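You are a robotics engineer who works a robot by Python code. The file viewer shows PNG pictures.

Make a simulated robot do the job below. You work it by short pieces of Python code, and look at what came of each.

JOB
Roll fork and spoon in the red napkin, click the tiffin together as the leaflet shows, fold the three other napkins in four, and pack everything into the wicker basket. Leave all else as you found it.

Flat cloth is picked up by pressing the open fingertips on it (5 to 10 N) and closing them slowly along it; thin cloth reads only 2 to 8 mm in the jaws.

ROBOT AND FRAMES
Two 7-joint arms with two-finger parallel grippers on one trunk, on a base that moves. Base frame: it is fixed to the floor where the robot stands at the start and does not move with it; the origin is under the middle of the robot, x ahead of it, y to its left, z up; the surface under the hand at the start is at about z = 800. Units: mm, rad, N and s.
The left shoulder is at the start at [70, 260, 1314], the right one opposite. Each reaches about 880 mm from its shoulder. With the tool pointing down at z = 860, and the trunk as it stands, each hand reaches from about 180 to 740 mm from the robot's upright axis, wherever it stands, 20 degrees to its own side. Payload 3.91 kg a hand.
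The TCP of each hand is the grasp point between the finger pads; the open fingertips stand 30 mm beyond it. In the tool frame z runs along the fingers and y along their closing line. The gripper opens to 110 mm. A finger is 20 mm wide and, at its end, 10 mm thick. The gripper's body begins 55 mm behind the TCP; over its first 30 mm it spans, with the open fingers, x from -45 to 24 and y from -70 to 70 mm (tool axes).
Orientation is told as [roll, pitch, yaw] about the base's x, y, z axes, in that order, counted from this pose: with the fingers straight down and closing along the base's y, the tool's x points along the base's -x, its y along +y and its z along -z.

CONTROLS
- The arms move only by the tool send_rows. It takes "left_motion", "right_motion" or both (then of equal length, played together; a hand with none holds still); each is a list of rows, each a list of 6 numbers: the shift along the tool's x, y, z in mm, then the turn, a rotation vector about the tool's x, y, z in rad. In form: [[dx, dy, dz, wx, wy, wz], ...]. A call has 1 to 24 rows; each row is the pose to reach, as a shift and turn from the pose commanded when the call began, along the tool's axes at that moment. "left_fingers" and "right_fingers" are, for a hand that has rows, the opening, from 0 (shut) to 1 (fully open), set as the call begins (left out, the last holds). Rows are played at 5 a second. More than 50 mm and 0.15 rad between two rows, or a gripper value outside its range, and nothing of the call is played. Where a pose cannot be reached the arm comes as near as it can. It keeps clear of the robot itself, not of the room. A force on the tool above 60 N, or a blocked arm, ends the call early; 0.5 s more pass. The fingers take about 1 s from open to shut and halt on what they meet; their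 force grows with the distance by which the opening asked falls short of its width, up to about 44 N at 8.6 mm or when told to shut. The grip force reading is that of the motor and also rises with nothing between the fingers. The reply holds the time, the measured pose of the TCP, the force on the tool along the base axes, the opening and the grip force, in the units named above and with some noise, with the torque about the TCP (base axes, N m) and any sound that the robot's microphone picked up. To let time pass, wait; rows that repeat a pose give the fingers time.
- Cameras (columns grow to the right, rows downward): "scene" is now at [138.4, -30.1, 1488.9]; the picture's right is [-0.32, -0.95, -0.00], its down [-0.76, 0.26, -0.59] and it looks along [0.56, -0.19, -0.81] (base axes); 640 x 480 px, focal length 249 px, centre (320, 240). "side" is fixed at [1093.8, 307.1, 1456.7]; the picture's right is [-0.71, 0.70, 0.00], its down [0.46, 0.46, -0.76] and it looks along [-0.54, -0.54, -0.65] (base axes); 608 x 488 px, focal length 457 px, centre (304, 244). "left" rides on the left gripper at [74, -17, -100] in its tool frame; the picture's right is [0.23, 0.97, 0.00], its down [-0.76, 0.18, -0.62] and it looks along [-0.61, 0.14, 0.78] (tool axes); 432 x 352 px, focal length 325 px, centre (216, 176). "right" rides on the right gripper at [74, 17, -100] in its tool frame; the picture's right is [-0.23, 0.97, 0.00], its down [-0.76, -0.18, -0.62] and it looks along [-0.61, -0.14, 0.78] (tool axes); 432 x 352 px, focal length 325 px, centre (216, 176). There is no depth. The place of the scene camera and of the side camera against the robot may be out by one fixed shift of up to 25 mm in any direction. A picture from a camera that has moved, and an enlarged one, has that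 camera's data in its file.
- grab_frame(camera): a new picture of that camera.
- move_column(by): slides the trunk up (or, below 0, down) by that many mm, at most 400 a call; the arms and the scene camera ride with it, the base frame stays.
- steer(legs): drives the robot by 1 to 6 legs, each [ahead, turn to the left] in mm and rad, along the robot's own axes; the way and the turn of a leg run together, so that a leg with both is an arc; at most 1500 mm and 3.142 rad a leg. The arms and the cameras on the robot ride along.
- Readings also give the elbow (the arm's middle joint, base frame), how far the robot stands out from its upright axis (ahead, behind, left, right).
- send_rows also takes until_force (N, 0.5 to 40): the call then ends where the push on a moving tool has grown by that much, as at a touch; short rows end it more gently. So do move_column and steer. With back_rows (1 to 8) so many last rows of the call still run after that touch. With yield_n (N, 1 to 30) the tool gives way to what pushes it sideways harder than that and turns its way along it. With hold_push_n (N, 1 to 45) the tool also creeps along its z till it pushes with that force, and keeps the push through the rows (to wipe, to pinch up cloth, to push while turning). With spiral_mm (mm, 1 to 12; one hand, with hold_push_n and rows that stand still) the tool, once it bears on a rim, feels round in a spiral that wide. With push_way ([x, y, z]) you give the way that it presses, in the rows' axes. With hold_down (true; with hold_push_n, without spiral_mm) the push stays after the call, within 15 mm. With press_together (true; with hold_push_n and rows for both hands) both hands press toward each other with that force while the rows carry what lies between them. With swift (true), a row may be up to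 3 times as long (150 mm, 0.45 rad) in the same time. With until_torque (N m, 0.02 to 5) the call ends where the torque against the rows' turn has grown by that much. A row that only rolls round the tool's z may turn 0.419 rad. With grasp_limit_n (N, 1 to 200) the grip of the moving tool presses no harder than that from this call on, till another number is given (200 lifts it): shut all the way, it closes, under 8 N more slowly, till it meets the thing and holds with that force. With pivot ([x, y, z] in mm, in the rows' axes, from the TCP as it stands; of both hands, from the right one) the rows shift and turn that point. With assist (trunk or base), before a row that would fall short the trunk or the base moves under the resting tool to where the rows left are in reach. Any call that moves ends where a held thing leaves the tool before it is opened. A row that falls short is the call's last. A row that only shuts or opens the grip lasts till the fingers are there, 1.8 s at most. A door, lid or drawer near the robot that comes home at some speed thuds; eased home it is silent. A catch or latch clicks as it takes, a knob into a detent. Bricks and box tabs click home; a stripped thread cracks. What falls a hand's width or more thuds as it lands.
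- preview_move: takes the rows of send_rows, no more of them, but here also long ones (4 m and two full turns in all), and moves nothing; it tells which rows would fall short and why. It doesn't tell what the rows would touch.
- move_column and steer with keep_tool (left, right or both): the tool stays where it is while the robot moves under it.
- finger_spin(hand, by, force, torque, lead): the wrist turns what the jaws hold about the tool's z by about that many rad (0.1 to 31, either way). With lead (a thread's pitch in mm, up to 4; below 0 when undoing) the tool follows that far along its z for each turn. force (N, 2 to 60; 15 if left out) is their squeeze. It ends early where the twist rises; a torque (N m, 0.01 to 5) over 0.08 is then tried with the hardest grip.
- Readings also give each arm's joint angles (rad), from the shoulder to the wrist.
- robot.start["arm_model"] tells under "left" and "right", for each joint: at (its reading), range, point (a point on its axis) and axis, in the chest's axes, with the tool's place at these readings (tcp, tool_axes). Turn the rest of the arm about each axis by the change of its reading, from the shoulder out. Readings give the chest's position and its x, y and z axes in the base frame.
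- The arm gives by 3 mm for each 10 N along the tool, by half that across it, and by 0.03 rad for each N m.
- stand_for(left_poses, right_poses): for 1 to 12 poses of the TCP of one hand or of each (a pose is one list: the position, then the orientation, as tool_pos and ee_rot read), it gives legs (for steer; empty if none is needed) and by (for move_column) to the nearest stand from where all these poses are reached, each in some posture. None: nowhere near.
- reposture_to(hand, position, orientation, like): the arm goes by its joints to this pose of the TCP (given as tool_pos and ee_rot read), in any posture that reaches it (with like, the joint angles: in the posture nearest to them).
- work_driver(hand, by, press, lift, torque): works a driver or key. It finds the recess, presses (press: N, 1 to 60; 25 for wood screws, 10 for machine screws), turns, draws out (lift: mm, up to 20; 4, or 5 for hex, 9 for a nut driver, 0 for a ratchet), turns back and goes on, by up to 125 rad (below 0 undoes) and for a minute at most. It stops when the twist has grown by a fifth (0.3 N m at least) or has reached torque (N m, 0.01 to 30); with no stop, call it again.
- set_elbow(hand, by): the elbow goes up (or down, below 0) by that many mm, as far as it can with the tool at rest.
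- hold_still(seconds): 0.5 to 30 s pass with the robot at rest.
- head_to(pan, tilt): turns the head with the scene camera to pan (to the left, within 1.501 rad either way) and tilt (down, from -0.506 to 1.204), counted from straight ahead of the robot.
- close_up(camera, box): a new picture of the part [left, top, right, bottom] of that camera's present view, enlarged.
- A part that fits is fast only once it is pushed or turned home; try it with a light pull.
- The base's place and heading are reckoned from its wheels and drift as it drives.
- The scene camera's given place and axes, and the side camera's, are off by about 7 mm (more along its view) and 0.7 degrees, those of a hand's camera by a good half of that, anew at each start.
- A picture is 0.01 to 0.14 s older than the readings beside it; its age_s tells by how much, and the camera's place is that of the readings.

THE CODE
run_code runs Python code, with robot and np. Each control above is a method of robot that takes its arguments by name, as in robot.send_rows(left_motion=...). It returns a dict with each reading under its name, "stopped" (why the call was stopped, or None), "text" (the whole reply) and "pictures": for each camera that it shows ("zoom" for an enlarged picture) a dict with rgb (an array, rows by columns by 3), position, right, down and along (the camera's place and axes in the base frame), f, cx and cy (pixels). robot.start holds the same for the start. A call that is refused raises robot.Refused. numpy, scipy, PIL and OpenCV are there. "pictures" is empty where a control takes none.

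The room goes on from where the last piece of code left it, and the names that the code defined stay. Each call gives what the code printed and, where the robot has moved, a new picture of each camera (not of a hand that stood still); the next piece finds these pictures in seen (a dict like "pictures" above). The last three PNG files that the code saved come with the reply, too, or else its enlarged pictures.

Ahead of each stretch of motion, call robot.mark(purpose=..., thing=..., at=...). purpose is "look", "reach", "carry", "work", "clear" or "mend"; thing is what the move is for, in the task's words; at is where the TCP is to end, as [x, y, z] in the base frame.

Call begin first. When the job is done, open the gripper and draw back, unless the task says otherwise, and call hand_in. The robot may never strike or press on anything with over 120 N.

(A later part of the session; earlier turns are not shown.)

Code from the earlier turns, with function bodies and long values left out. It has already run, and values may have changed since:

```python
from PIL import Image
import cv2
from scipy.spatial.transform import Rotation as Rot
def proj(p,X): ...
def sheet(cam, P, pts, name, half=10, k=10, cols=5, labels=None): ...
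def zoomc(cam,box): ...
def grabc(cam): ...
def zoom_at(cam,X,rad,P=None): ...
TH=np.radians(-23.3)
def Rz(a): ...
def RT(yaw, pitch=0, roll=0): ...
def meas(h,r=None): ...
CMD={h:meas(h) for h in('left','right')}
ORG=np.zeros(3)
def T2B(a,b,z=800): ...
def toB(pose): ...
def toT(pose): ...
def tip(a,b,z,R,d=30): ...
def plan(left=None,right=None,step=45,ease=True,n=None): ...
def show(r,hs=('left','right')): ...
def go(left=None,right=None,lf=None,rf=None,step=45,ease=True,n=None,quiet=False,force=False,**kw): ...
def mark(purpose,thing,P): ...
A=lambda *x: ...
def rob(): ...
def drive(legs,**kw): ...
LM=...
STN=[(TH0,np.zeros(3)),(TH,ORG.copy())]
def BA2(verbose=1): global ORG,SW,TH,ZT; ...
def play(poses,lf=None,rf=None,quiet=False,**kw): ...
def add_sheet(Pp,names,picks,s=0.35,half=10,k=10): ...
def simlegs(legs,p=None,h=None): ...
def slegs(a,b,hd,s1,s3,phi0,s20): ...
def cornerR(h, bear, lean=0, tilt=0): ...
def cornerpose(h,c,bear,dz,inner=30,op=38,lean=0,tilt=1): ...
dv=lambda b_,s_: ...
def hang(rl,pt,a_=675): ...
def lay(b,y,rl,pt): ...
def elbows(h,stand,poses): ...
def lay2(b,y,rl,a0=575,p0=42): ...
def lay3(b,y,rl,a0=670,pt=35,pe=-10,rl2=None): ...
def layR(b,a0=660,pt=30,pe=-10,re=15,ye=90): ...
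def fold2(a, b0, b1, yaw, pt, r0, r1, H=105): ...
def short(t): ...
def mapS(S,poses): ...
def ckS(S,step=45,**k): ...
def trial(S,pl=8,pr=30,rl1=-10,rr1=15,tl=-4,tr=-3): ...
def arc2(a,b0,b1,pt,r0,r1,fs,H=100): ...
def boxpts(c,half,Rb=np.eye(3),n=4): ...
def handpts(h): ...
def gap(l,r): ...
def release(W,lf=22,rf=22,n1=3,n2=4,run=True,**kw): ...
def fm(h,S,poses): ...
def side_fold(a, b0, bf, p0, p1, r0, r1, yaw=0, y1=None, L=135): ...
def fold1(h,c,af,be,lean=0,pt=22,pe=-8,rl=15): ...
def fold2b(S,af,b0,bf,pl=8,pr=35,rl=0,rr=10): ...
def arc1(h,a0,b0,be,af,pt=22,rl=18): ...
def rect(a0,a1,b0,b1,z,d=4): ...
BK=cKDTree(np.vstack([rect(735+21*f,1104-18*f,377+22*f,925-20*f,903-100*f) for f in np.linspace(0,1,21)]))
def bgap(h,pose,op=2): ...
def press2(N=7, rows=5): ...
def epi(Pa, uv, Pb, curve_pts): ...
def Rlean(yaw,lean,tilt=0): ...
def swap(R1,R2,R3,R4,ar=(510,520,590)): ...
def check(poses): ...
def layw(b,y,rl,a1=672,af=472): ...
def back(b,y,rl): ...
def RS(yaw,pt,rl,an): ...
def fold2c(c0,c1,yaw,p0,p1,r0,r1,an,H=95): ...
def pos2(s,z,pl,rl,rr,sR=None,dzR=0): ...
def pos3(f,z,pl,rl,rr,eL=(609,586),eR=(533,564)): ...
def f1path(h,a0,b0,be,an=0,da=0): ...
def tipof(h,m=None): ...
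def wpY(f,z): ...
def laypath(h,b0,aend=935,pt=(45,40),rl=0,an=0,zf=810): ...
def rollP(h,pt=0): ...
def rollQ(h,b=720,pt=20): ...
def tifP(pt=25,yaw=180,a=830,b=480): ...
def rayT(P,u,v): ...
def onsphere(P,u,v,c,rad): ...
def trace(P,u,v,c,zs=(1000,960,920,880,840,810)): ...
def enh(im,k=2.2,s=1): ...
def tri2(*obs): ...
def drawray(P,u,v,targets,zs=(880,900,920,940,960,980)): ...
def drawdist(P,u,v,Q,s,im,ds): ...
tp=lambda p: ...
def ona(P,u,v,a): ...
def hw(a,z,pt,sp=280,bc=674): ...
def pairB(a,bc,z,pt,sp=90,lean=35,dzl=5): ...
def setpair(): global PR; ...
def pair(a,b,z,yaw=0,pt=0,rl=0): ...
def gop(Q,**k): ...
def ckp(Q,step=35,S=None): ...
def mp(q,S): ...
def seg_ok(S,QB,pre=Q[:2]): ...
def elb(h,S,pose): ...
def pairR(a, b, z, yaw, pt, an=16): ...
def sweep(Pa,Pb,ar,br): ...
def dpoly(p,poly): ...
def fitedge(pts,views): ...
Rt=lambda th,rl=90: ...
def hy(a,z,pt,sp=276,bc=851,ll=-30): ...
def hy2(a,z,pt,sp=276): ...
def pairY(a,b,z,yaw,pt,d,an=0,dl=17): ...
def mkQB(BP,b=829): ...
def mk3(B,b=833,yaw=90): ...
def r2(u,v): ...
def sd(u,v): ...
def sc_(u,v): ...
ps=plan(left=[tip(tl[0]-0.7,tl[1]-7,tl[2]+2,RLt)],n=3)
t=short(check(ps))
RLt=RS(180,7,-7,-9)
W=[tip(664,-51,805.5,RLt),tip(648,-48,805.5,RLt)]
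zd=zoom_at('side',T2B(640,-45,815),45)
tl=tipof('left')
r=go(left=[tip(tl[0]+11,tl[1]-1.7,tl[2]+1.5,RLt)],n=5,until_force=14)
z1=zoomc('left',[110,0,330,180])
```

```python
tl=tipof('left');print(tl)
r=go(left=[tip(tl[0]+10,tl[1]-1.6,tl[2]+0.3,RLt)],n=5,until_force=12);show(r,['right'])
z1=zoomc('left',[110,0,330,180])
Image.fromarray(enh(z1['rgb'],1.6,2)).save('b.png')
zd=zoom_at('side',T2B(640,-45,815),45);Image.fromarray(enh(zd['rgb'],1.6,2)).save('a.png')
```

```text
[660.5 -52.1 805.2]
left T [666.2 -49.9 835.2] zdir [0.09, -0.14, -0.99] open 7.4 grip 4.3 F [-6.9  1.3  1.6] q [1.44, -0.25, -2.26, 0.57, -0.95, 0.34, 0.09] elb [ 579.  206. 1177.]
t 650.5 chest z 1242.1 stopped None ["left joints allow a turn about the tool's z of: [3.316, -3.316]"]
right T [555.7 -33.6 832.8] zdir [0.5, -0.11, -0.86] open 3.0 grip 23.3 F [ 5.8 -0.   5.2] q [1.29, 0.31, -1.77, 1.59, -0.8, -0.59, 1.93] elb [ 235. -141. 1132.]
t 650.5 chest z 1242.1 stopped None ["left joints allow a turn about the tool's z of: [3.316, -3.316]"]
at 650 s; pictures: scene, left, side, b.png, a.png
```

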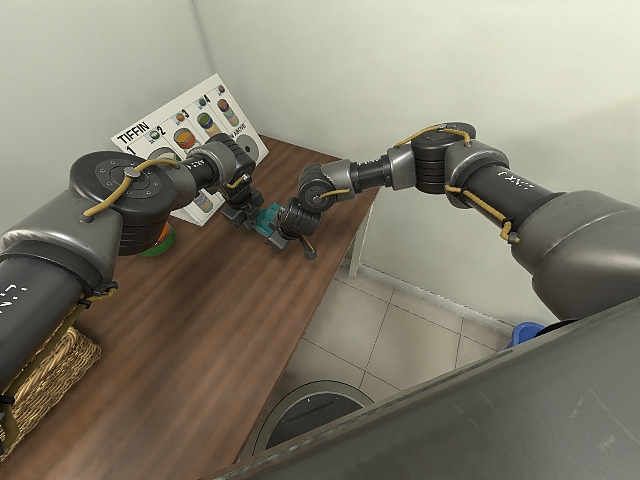

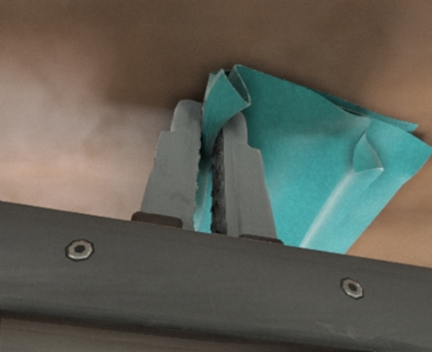

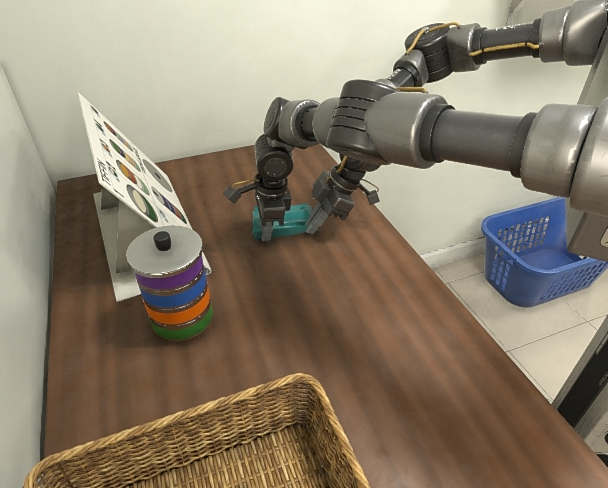

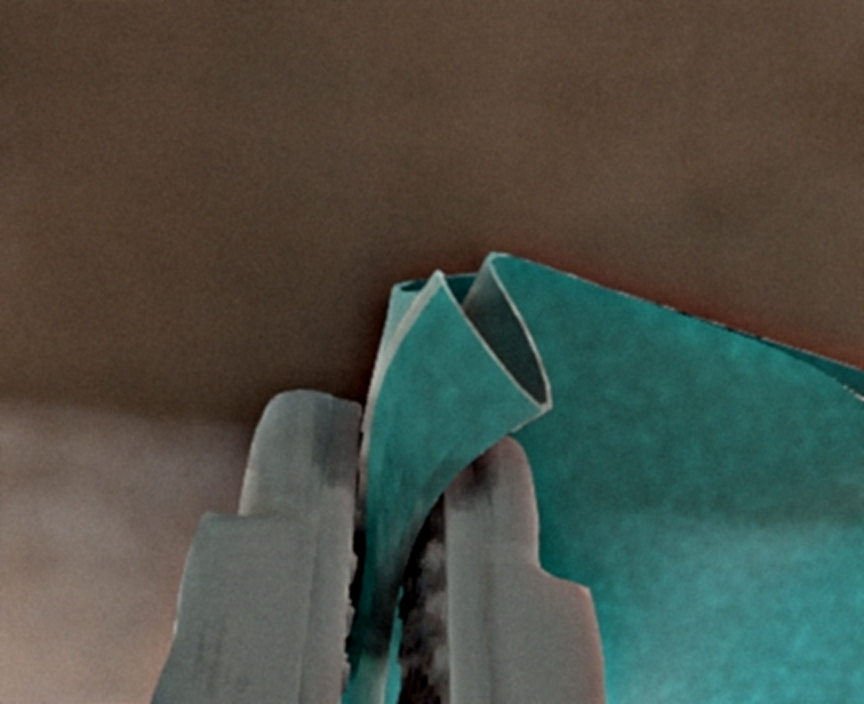

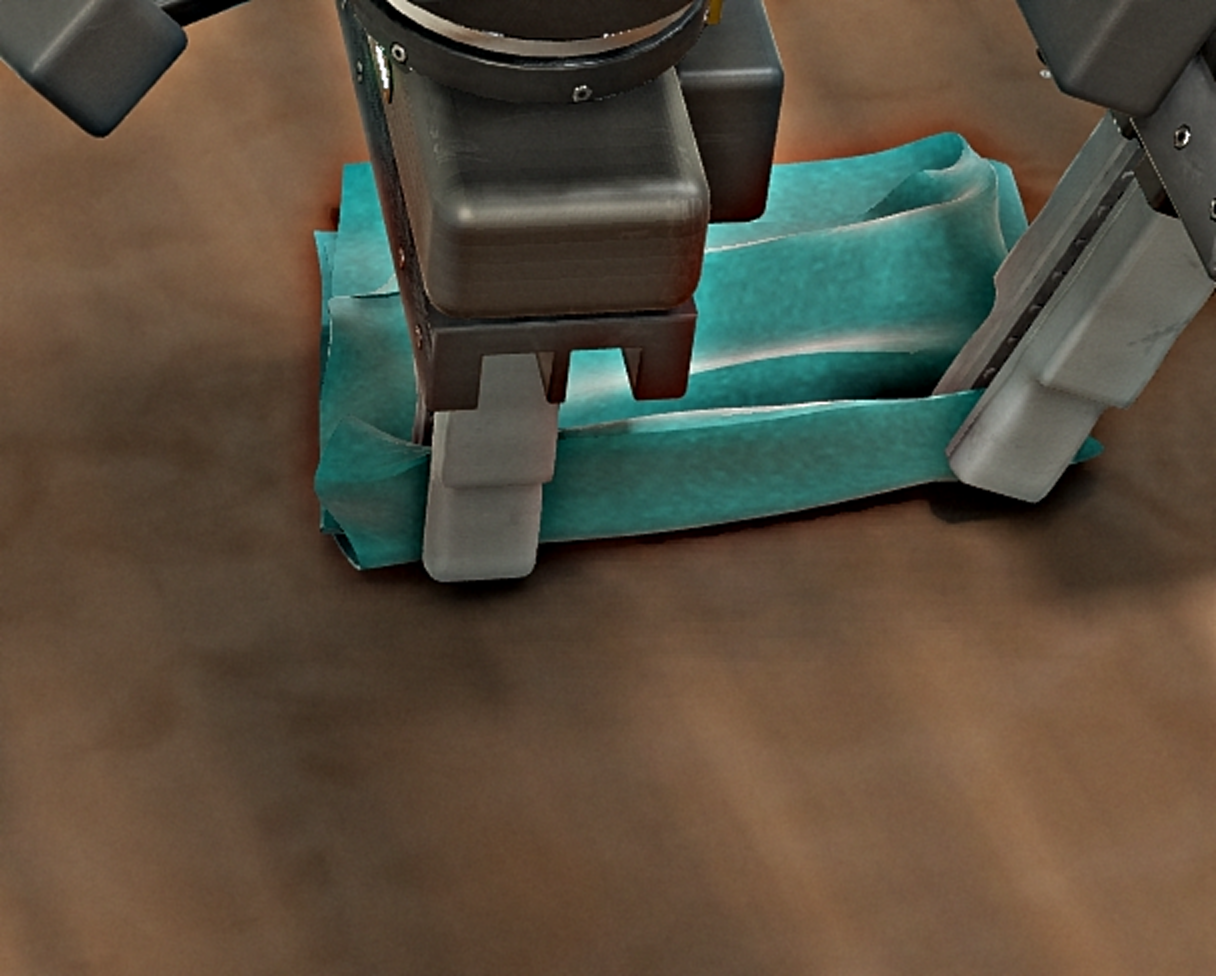

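```python
tl=tipof('left');print(tl)
ps=plan(left=[tip(tl[0]-6.5,tl[1]+1,tl[2],RLt)],n=2);ps['left']+=[ps['left'][-1]]
r=play(ps,lf=0,grasp_limit_n=200);show(r,['right'])
z1=zoomc('left',[110,0,330,180])
Image.fromarray(enh(z1['rgb'],1.6,2)).save('b.png')
```

```text
[669.  -54.  805.6]
left T [660.4 -48.7 836.2] zdir [0.11, -0.14, -0.98] open 3.2 grip 38.7 F [-0.9 -0.1  0.6] q [1.46, -0.23, -2.22, 0.64, -0.95, 0.28, 0.11] elb [ 587.  209. 1183.]
t 651.1 chest z 1242.1 stopped None ["left joints allow a turn about the tool's z of: [3.316, -5.236]"]
right T [555.  -33.3 832.7] zdir [0.5, -0.11, -0.86] open 3.0 grip 22.8 F [ 2.5 -0.2  5.9] q [1.29, 0.31, -1.77, 1.59, -0.8, -0.59, 1.94] elb [ 235. -141. 1133.]
t 651.1 chest z 1242.1 stopped None ["left joints allow a turn about the tool's z of: [3.316, -5.236]"]
at 651 s; pictures: scene, left, side, b.png
```

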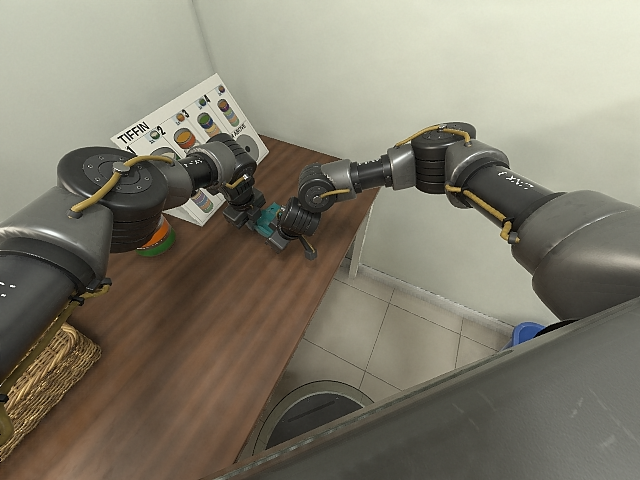

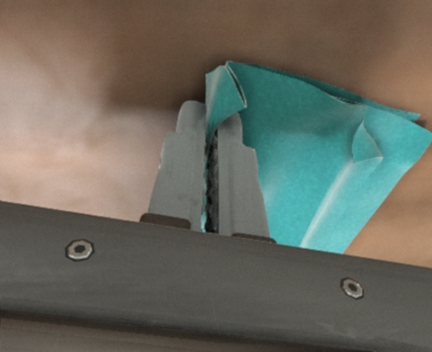

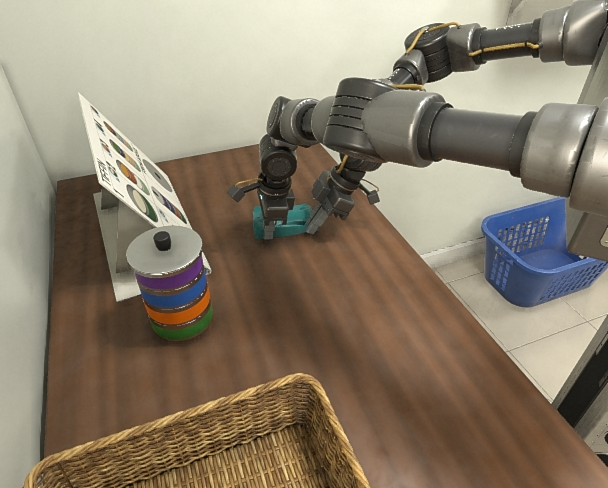

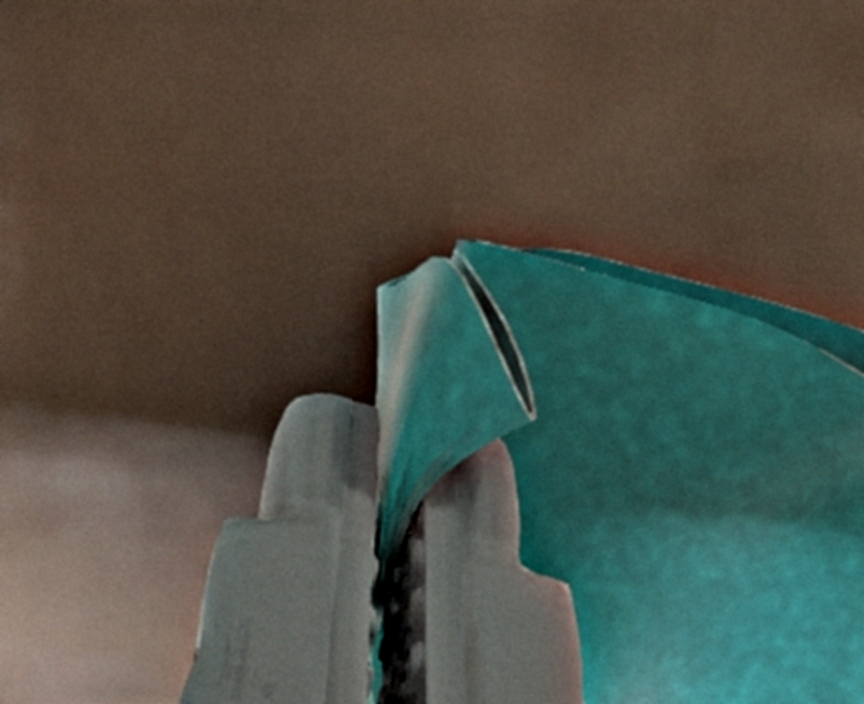

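```python
tl=tipof('left');tr=tipof('right');print(tl,tr,np.linalg.norm(tl-tr))
def pairT(a,b,z,yaw,pt,tl_=7,tr_=30,sp=45.8):
    M=Rz(np.radians(yaw-90))@Rot.from_euler('y',-pt,degrees=True).as_matrix()@Rz(np.radians(90))
    return {'left':tip(*(A(a,b,z)+M@A(sp,0,0)),M@RT(180,tl_,0)),'right':tip(*(A(a,b,z)+M@A(-sp,0,0)),M@RT(0,tr_,0))}
c=(tl+tr)/2
for h in CMD: CMD[h]=(meas(h)[0],CMD[h][1])
Q=[pairT(c[0]-1,c[1]-4,825,-9,9),pairT(c[0]-4,c[1]-16,862,-6,16)]
print([gap(toB(q['left']),toB(q['right'])) for q in Q],ckp(Q,step=15))
mark('carry','teal napkin',Q[-1]['left'][0])
r=gop(Q,step=15)
zd=zoom_at('side',T2B(615,-75,835),95);Image.fromarray(enh(zd['rgb'],1.6,2)).save('a.png')
for b in(515,530,545):
  for tr_,tl_ in((30,7),(22,0),(15,-8)):
    qq=[pairT(1045,b,925,90,52,tl_,tr_),pairT(990,b,860,90,42,tl_,tr_),pairT(938,b,822,90,30,tl_,tr_),pairT(900,b,822,90,22,tl_,tr_)]
    print(b,tr_,[(bgap('left',q['left'],20),bgap('right',q['right'],20)) for q in qq],gap(toB(qq[0]['left']),toB(qq[0]['right'])))
```

```text
[663.5 -52.9 806.7] [570.1 -36.7 807. ] 94.87804629301998
[38.3, 38.3] OK
left T [656.  -57.4 889.9] zdir [0.1, -0.28, -0.95] open 3.2 grip 38.9 F [-1.  -0.3  0. ] q [1.56, -0.06, -2.04, 0.99, -0.92, 0.06, 0.26] elb [ 641.  239. 1226.]
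right T [552.  -46.9 883.7] zdir [0.47, -0.29, -0.83] open 3.0 grip 22.7 F [ 1.   0.4 -0.1] q [1.39, 0.25, -1.76, 1.68, -1.08, -0.73, 2.11] elb [ 260. -136. 1169.]
t 652.8 chest z 1242.1 stopped None ["left joints allow a turn about the tool's z of: [3.665, -5.061]", "right joints allow a turn about the tool's z of: [1.222, -5.585]"]
515 30 [(52, 17), (83, -4), (66, -5), (46, -6)] 38.3
515 22 [(53, 29), (84, 10), (66, 7), (46, 10)] 37.1
515 15 [(52, 41), (83, 10), (66, 0), (46, 6)] 38.0
530 30 [(52, 27), (83, 8), (66, 2), (46, 6)] 38.3
530 22 [(53, 40), (84, 3), (66, -4), (46, -2)] 37.1
530 15 [(52, 47), (83, -1), (66, -5), (46, -3)] 38.0
545 30 [(52, 28), (83, -3), (66, -4), (46, -5)] 38.3
545 22 [(53, 38), (84, -6), (66, -6), (46, -6)] 37.1
545 15 [(52, 48), (83, 2), (66, -4), (46, -4)] 38.0
at 653 s; pictures: scene, right, left, side, a.png
```

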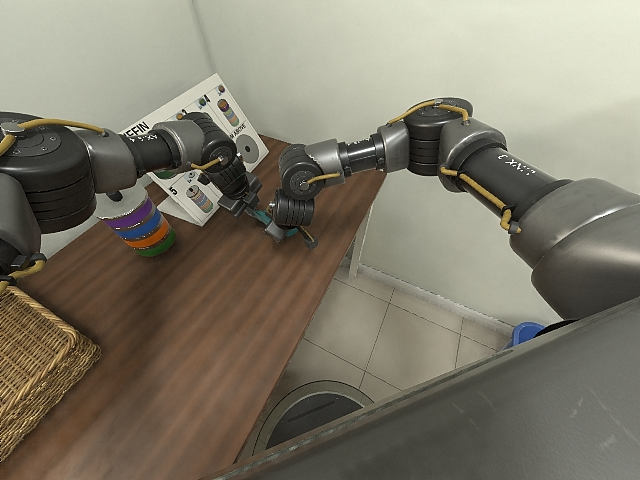

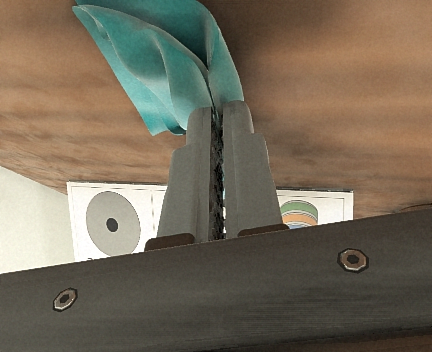

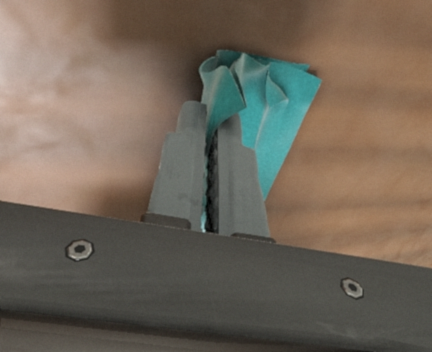

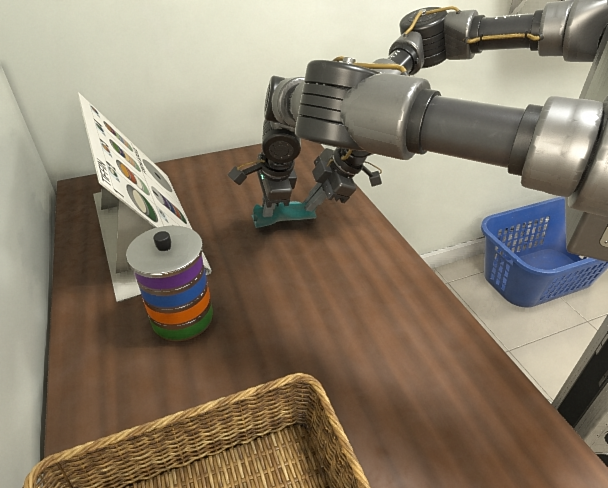

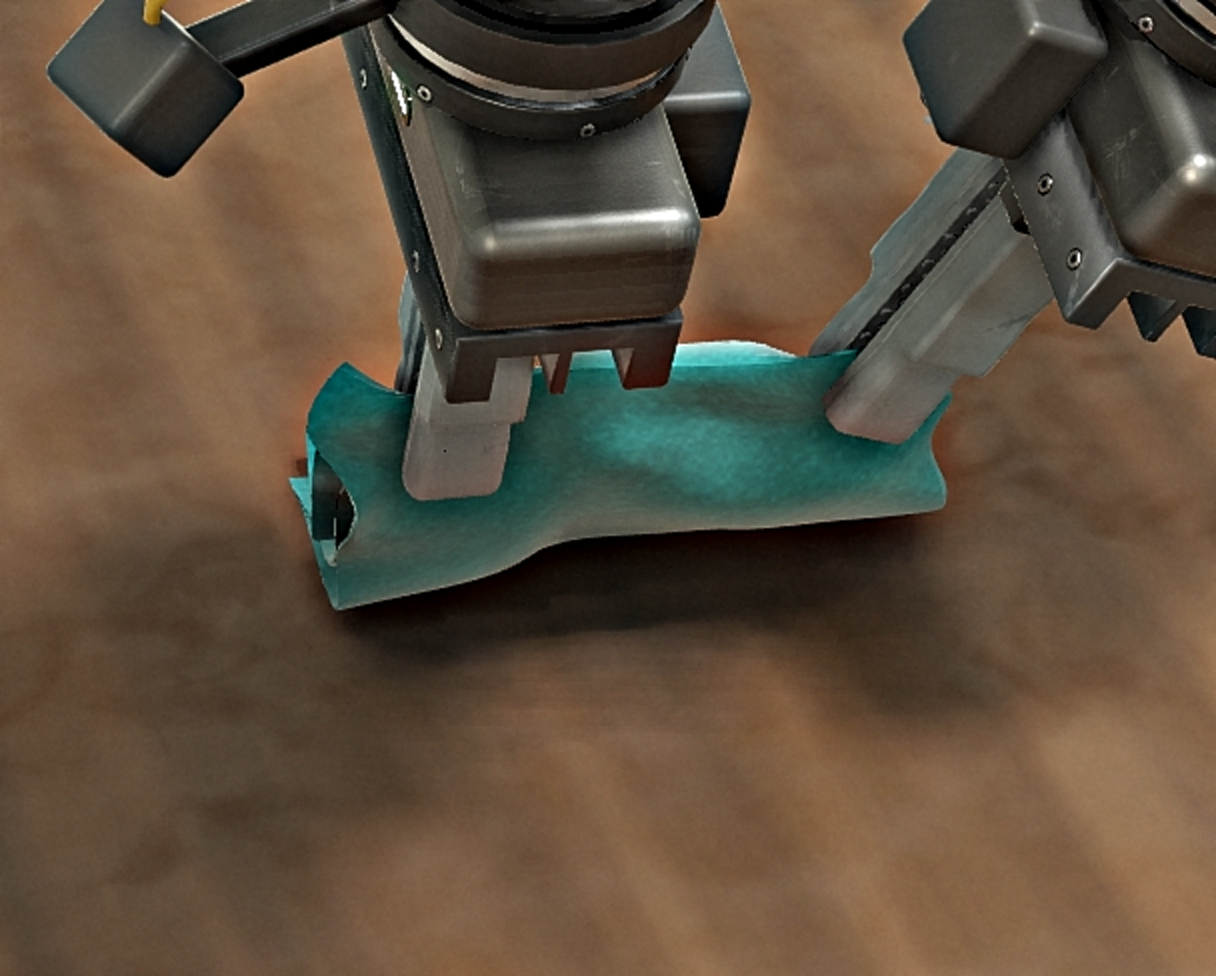

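```python
def pairU(a,b,z,pt,rl=8,tw=6,yaw=90):
    M=Rz(np.radians(yaw-90))@Rot.from_euler('y',-pt,degrees=True).as_matrix()@Rot.from_euler('x',-rl,degrees=True).as_matrix()@Rz(np.radians(90))
    return {'left':tip(*(A(a,b,z)+M@A(45.8,0,0)),M@RT(180,7-tw,0)),'right':tip(*(A(a,b,z)+M@A(-45.8,0,0)),M@RT(0,30-tw,0))}
def dense(QB,step=12):
    c0=dict(CMD)
    for h in CMD: CMD[h]=toB(QB[0][h])
    ps=plan(step=step,**{h:[q[h] for q in QB[1:]] for h in c0});CMD.update(c0);return ps
bT=527
BT=[(1030,985,42),(1030,945,42),(1018,915,36),(992,880,26),(958,850,17),(925,852,12),(910,900,12)]
QT=[pairU(a,bT,z,pt) for a,z,pt in BT]
print([(q['left'][0]+30*q['left'][1][:,2]).round() for q in QT[-3:]],[(q['right'][0]+30*q['right'][1][:,2]).round() for q in QT[-3:]])
ps=dense(QT);print([bgap('right',toT(p),20) for p in ps['right']]);print([bgap('left',toT(p),20) for p in ps['left']])
for zc in(1242,1290):
  for hd,bb in((4,374),(7,377),(10,380)):
    S=(253,bb,hd,zc)
    print(S,fm('left',S,[q['left'] for q in QT]),fm('right',S,[q['right'] for q in QT]))
```

```text
[array([960., 572., 844.]), array([926., 572., 846.]), array([911., 572., 894.])] [array([956., 482., 856.]), array([924., 482., 858.]), array([909., 482., 906.])]
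[98, 88, 79, 71, 67, 63, 60, 58, 54, 50, 46, 41, 35, 29, 26, 27, 30, 33, 40, 51, 63, 73, 77]
[91, 82, 73, 64, 59, 59, 60, 64, 67, 71, 76, 81, 86, 93, 99, 106, 107, 99, 93, 91, 93, 97, 100]
(253, 374, 4, 1242) 9999997 8887776
(253, 377, 7, 1242) 9999998 9888887
(253, 380, 10, 1242) 9999999 9999999
(253, 374, 4, 1290) 9999999 8887467
(253, 377, 7, 1290) 9999999 8888888
(253, 380, 10, 1290) 9999899 9999999
at 653 s; pictures: none, as the robot has not moved
```

```python
BT=[(1030,985,42),(1030,945,42),(1018,915,36),(992,878,26),(955,841,17)]
QT=[pairU(a,bT,z,pt) for a,z,pt in BT]
ps=dense(QT+[pairU(922,bT,843,12),pairU(910,bT,900,12)]);print(min(bgap('right',toT(p),20) for p in ps['right']))
SL=(253,377,7,1242.1)
for zt,pt in((1072,45),(1072,55),(1072,35)):
    Qtr=mp(pairU(820,495,zt,pt,rl=3,tw=3),SL)
    Q=[pairT(608,-66,930,0,24),pairT(605,-40,1005,18,35),Qtr]
    QB=[pairU(920,510,1070,48,rl=5,tw=4),pairU(1005,525,1040,46)]+QT
    print(zt,pt,tp(toB(Qtr['left'])).round(),tp(toB(Qtr['right'])).round(),ckp(Q,step=25),seg_ok(SL,QB,pre=Q))
```

```text
18
1072 45 [ 659.   59. 1070.] [ 585.    5. 1074.] OK .......
1072 55 [ 659.   59. 1071.] [ 585.    5. 1073.] OK .......
1072 35 [ 659.   60. 1070.] [ 585.    5. 1074.] OK .......
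at 653 s; pictures: scene, side
```

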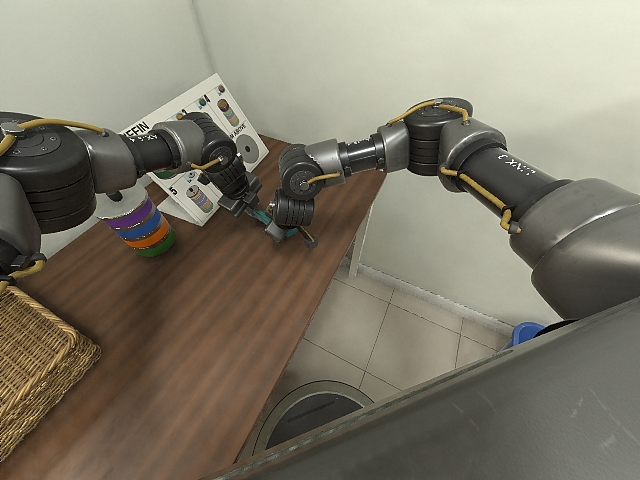

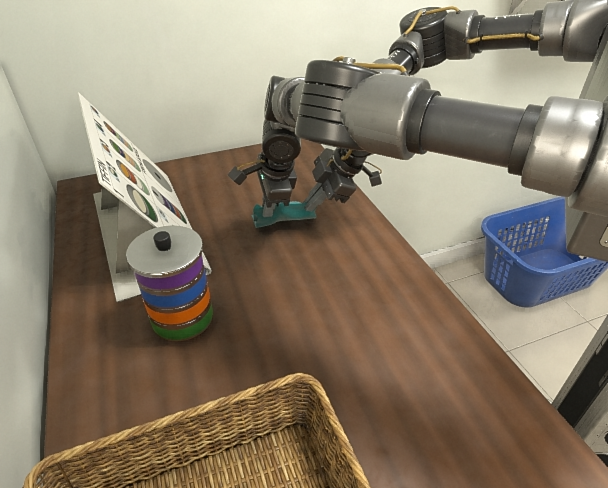

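```python
Qtr=mp(pairU(820,495,1072,38,rl=3,tw=3),SL)
Q=[pairT(608,-66,930,0,22),pairT(605,-40,1005,18,30),Qtr]
mark('carry','teal napkin',Qtr['left'][0])
r=gop(Q,step=25)
zd=zoom_at('side',T2B(625,15,1020),110);Image.fromarray(enh(zd['rgb'],1.6,2)).save('a.png')
L=grabc('left');R_=grabc('right')
Image.fromarray(np.hstack([cv2.resize(L['rgb'],None,fx=2,fy=2,interpolation=cv2.INTER_CUBIC),cv2.resize(R_['rgb'],None,fx=2,fy=2,interpolation=cv2.INTER_CUBIC)])).save('b.png')
```

```text
left T [ 646.    74.2 1093.8] zdir [0.4, -0.47, -0.79] open 3.2 grip 38.7 F [-0.5 -1.8  0.7] q [2.04, 0.24, -1.94, 2.03, -1.22, -0.36, 1.65] elb [ 694.  345. 1400.]
right T [ 565.1    9.8 1095.1] zdir [0.67, -0.19, -0.72] open 3.0 grip 23.2 F [ 0.8  0.9 -0.1] q [1.8, 0.26, -1.65, 2.01, -1.21, -0.53, 1.7] elb [ 259. -134. 1325.]
t 656.5 chest z 1241.9 stopped None ["left joints allow a turn about the tool's z of: [4.712, -1.396]", "right joints allow a turn about the tool's z of: [1.222, -4.887]"]
at 657 s; pictures: scene, right, left, side, a.png, b.png
```

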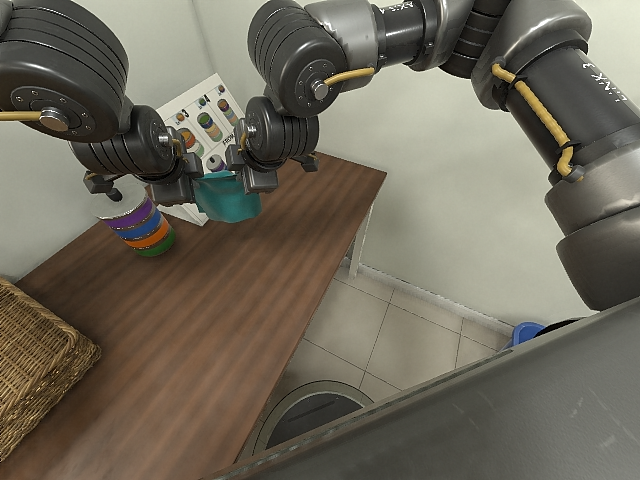

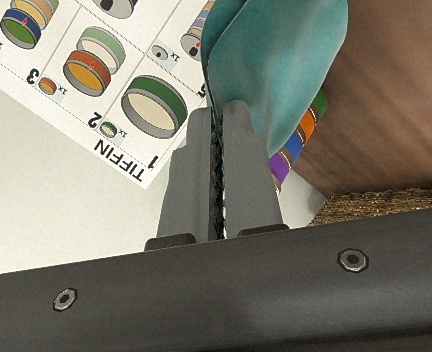

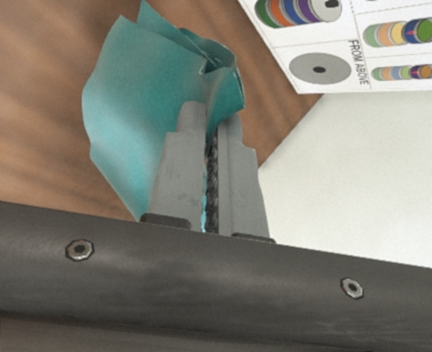

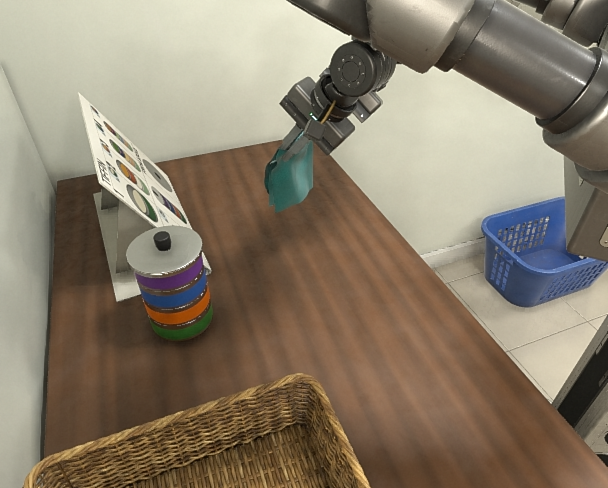

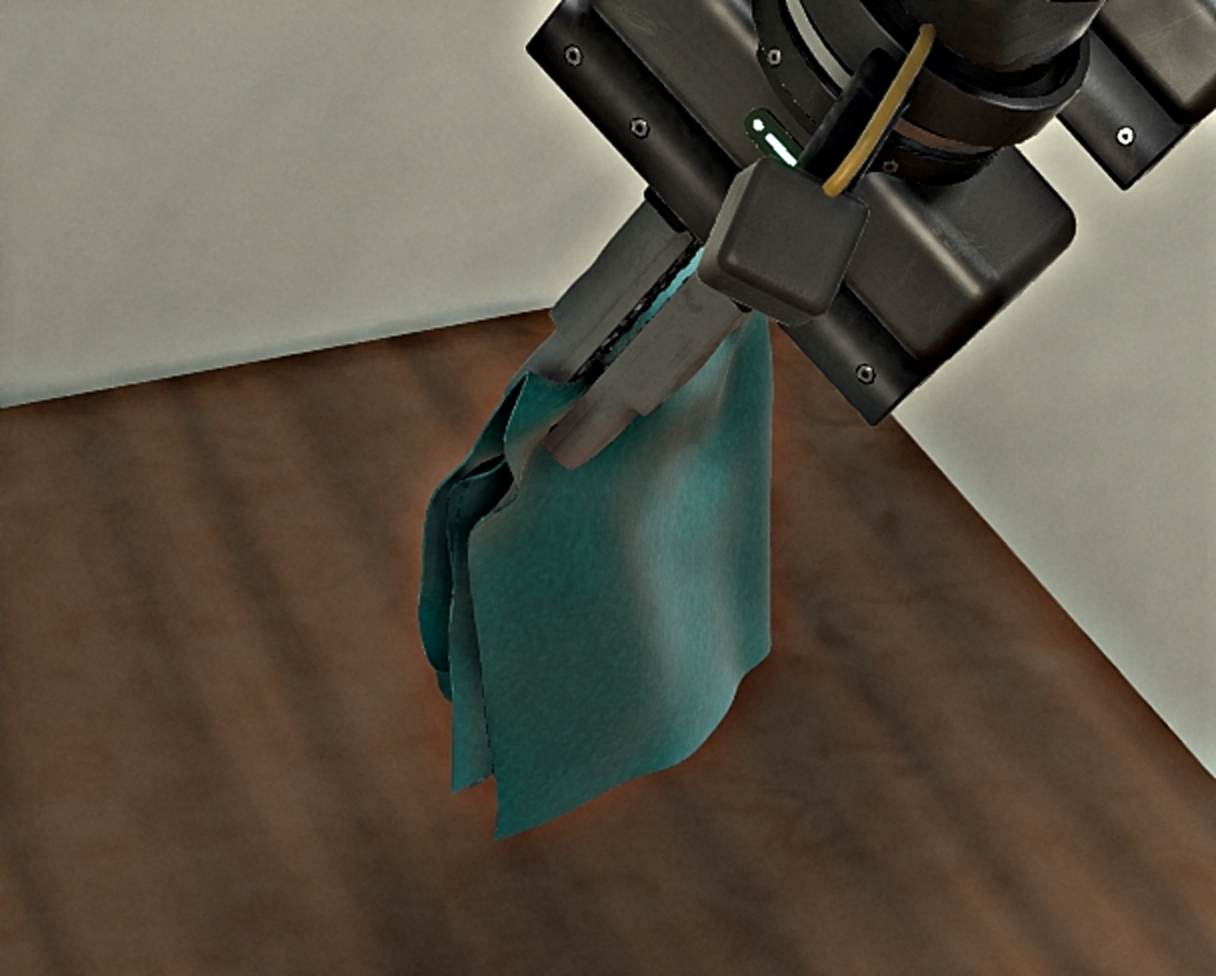

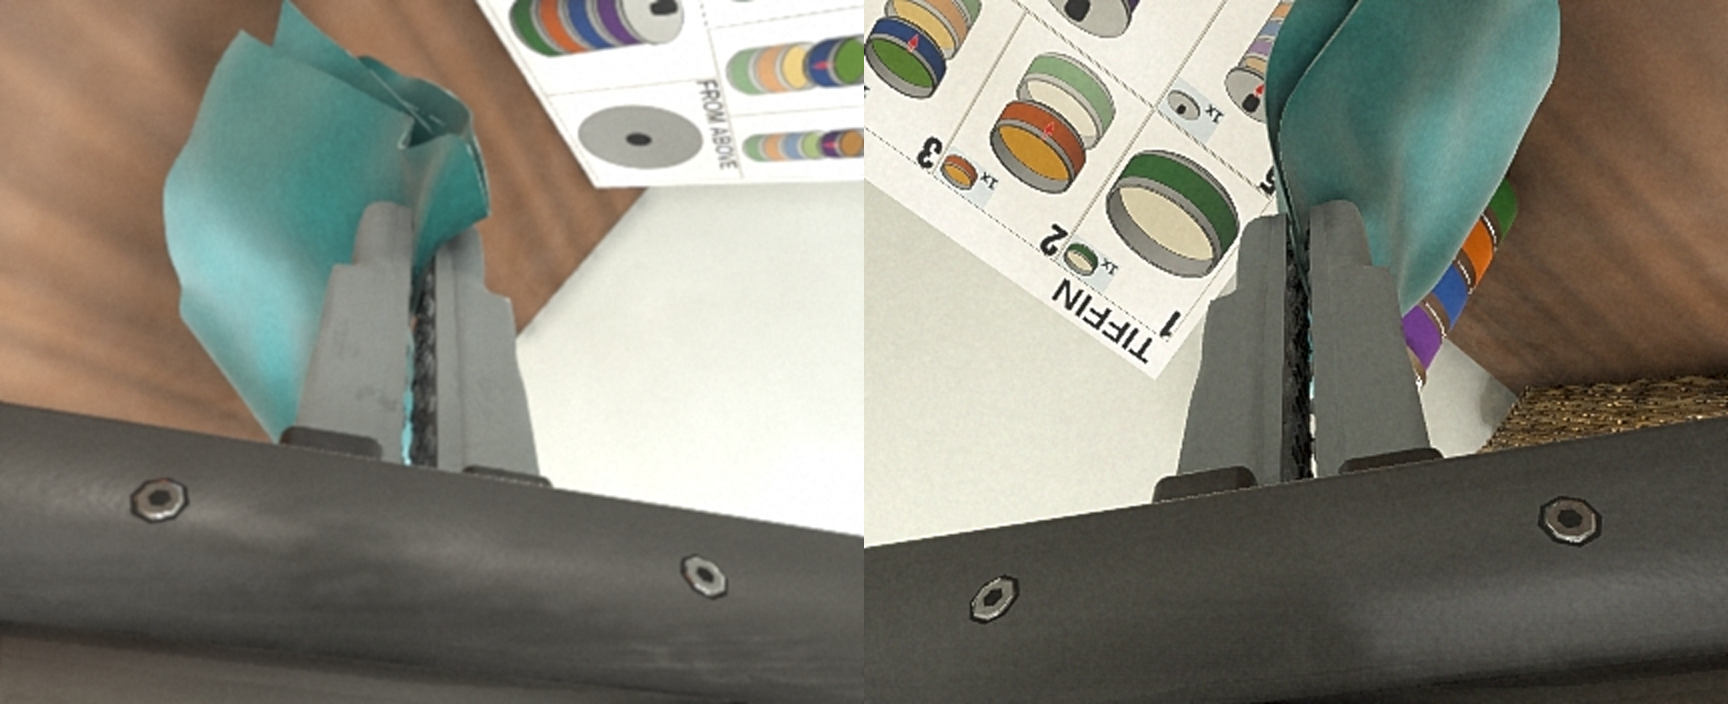

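```python
Pd=grabc('side');o,d=rayT(Pd,567,255);print([(o+(a-o[0])/d[0]*d).round() for a in(200,260,320)])
lg=[[82,float(np.radians(7-rob()[1]))]];print(simlegs(lg))
mark('carry','teal napkin',(800,540,1094))
r=drive(lg)
STN.append((TH,ORG.copy()));CUR=len(STN)-1; Psc=grabc('scene'); names=['leaf','leafTL','leafTR','tFL','tNR']
print([proj(Psc,T2B(*LM[n])).round() for n in names])
sheet('scene',Psc,[proj(Psc,T2B(*LM[n])) for n in names[:4]],'b.png',labels=names,cols=4,half=15)
```

```text
[array([200., 323., 902.]), array([260., 359., 951.]), array([ 320.,  395., 1000.])]
(array([251.9, 377. ]), np.float64(6.999999999999997))
left T [ 792.9  562.5 1093.8] zdir [0.62, 0.04, -0.78] open 3.2 grip 38.5 F [ 1.2 -1.   1. ] q [2.04, 0.24, -1.94, 2.04, -1.22, -0.37, 1.66] elb [ 603.  765. 1400.]
right T [ 797.8  459.8 1095.5] zdir [0.54, 0.43, -0.72] open 3.0 grip 22.9 F [-0.3  1.1  0.1] q [1.8, 0.26, -1.64, 2.01, -1.2, -0.53, 1.68] elb [ 733.  126. 1324.]
t 659.9 chest z 1241.9 stopped None []
robot (array([ 251.5,  378. , 1241.9]), np.float64(9.292922829455627))
[array([418., 234.]), array([424., 126.]), array([562., 107.]), array([ 27., 210.]), array([713., 358.])]
at 660 s; pictures: scene, right, left, side, b.png
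```

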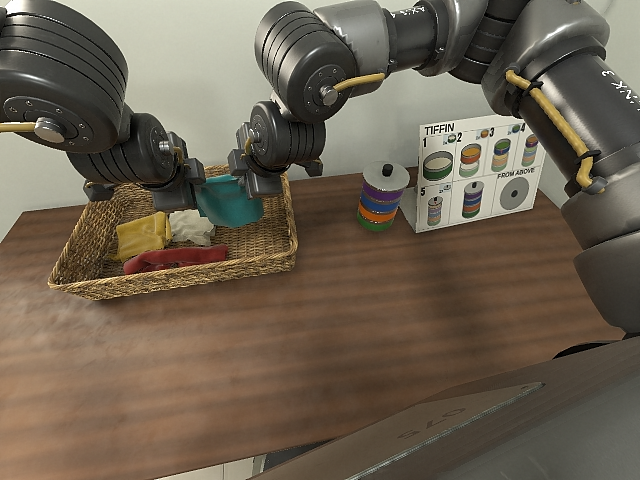

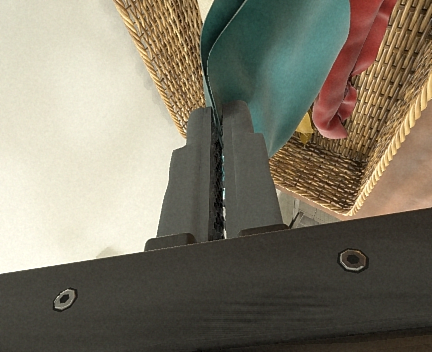

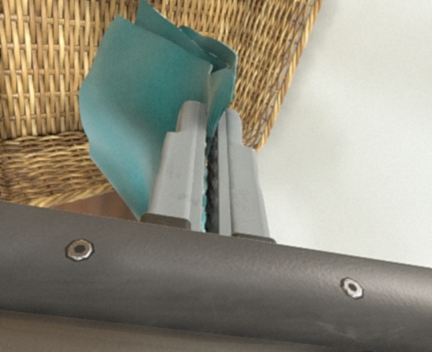

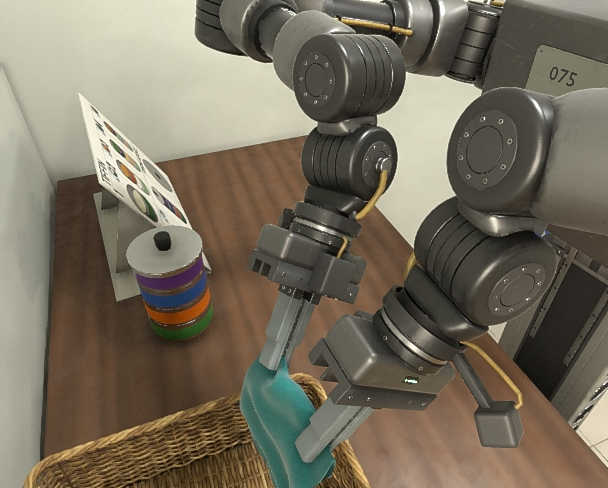

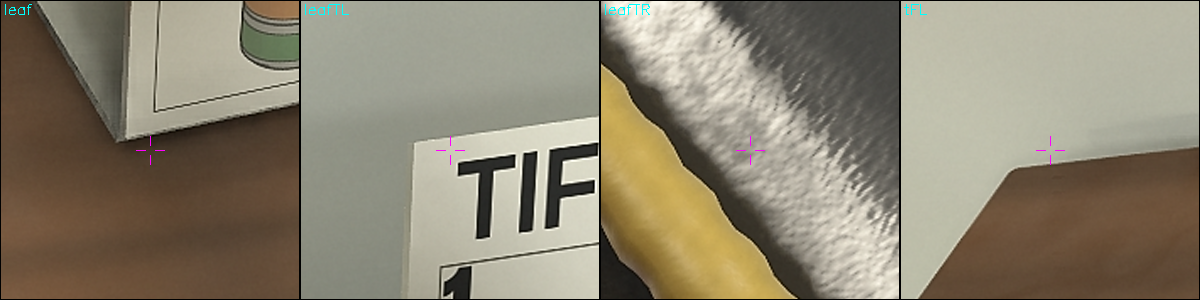

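```python
add_sheet(Psc,names,{'leaf':(124,139),'leafTL':(415,142),'tFL':(1013,169)},half=15);BA2(0)
print(rob(),tipof('left'),tipof('right'))
Psc=grabc('scene');im=cv2.resize(Psc['rgb'],None,fx=3,fy=3,interpolation=cv2.INTER_CUBIC)
P=BK.data;P=P[P[:,2]>905]
print(P.min(0),P.max(0))
for u,v in proj(Psc,P[::3] if np.abs(P[:,0].mean()-T2B(913,650,0)[0])<60 else T2B(P[::3,0],P[::3,1],P[::3,2])): cv2.circle(im,(int(u*3),int(v*3)),1,(255,0,255),-1)
Image.fromarray(im[450:950,100:1000]).resize((1800,1000)).save('a.png')
QB=[pairU(920,520,1070,46,rl=5,tw=4),pairU(1005,526,1040,45)]+QT
print([ckp(QB[:i],step=22) for i in range(2,len(QB)+1)])
```

```text
(array([ 249.8,  377.8, 1241.9]), np.float64(8.739042490320605)) [ 811.5  558.2 1070.3] [ 813.2  467.2 1073.9]
Traceback (most recent call last):
  File "code366", line 5, in <module>
    print(P.min(0),P.max(0))
          ~~~~~^^^
ValueError: zero-size array to reduction operation minimum which has no identity
at 660 s; pictures: none, as the robot has not moved
```

```python
P=BK.data;P=P[P[:,2]>P[:,2].max()-1];print(P.min(0),P.max(0))
for u,v in proj(Psc,T2B(P[::2,0],P[::2,1],P[::2,2])): cv2.circle(im,(int(u*3),int(v*3)),1,(255,0,255),-1)
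Image.fromarray(im[450:950,100:1000]).resize((1800,1000)).save('a.png')
QB=[pairU(920,520,1070,46,rl=5,tw=4),pairU(1005,526,1040,45)]+QT
print([ckp(QB[:i],step=22) for i in range(2,len(QB)+1)])
```

```text
[735. 377. 903.] [1104.  925.  903.]
['OK', 'OK', 'OK', 'OK', 'OK', 'OK']
at 660 s; pictures: scene, side, a.png
```

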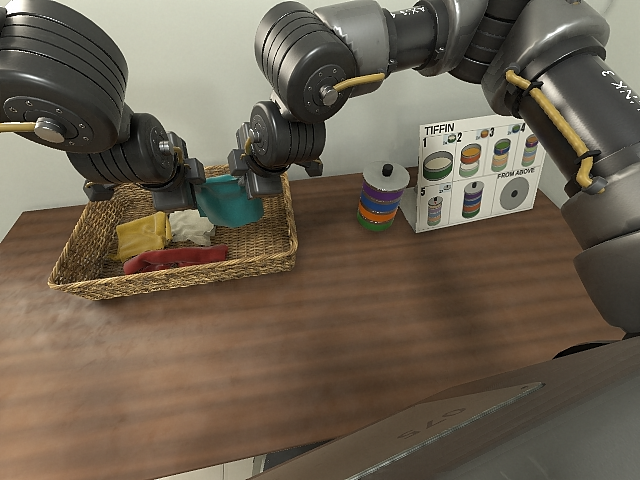

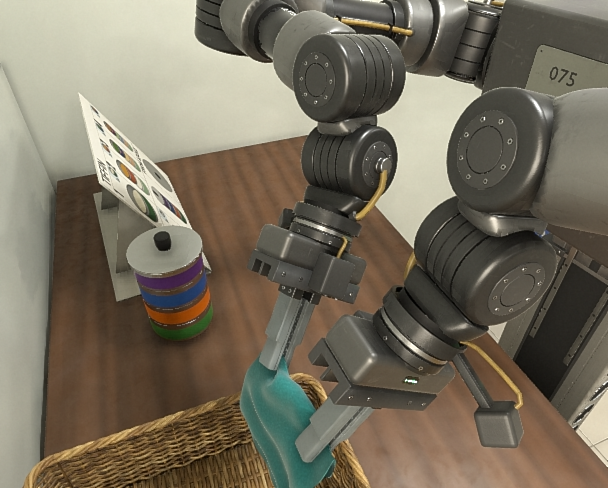

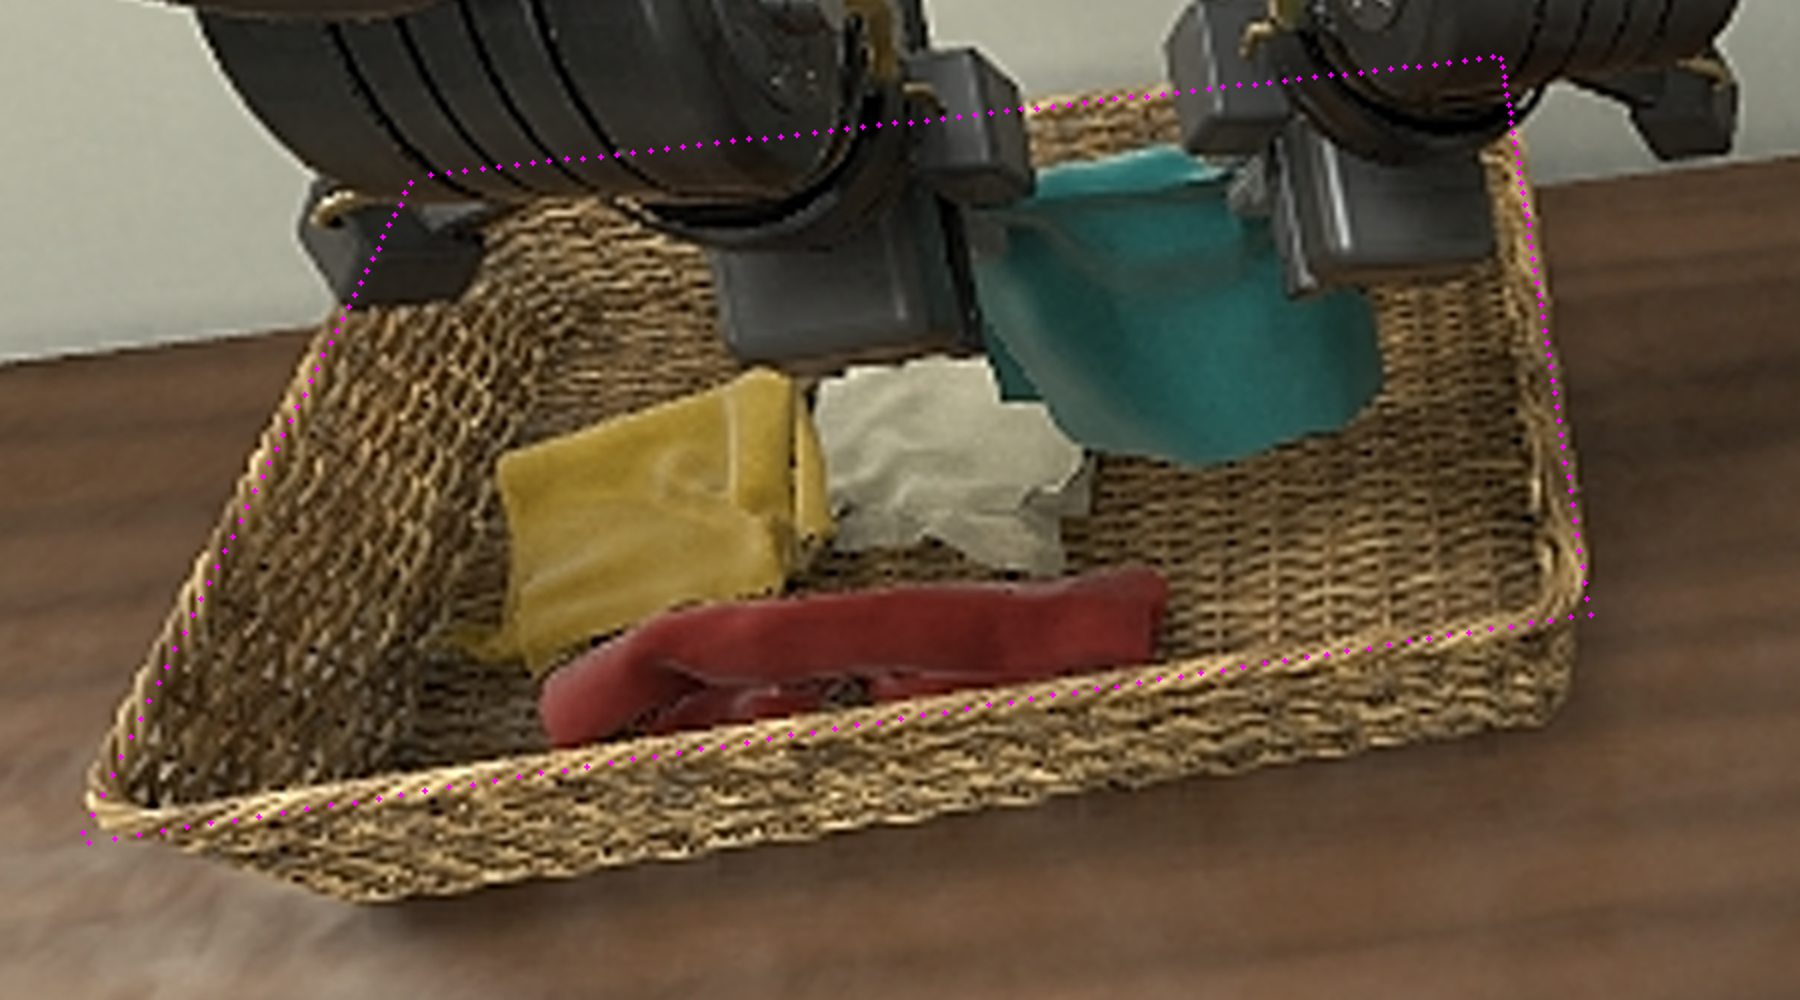

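```python
QB=[pairU(920,520,1066,44,rl=5,tw=4),pairU(1008,526,1030,44),pairU(1034,527,962,43)]
mark('carry','teal napkin',QB[-1]['left'][0])
r=gop(QB,step=24)
zs=zoom_at('scene',T2B(1020,530,880),120);Image.fromarray(enh(zs['rgb'],1.5,2)).save('a.png')
L=grabc('left');R_=grabc('right')
Image.fromarray(np.hstack([cv2.resize(L['rgb'],None,fx=2,fy=2,interpolation=cv2.INTER_CUBIC),cv2.resize(R_['rgb'],None,fx=2,fy=2,interpolation=cv2.INTER_CUBIC)])).save('b.png')
```

```text
left T [1018.7  576.2  978.8] zdir [0.68, -0.13, -0.73] open 3.2 grip 38.8 F [ 0.8 -1.3  1.2] q [1.62, 0.14, -2.04, 1.0, -0.58, -0.15, 0.75] elb [ 650.  727. 1248.]
right T [1009.7  473.9  988.2] zdir [0.66, 0.28, -0.7] open 3.0 grip 23.3 F [-0.4  1.7 -0.1] q [1.56, 0.07, -1.81, 1.05, -0.75, -0.42, 0.93] elb [ 733.  193. 1230.]
t 663.8 chest z 1242.1 stopped None ["left joints allow a turn about the tool's z of: [4.189, -4.887]", "right joints allow a turn about the tool's z of: [4.363, -4.538]"]
at 664 s; pictures: scene, right, left, side, a.png, b.png
```

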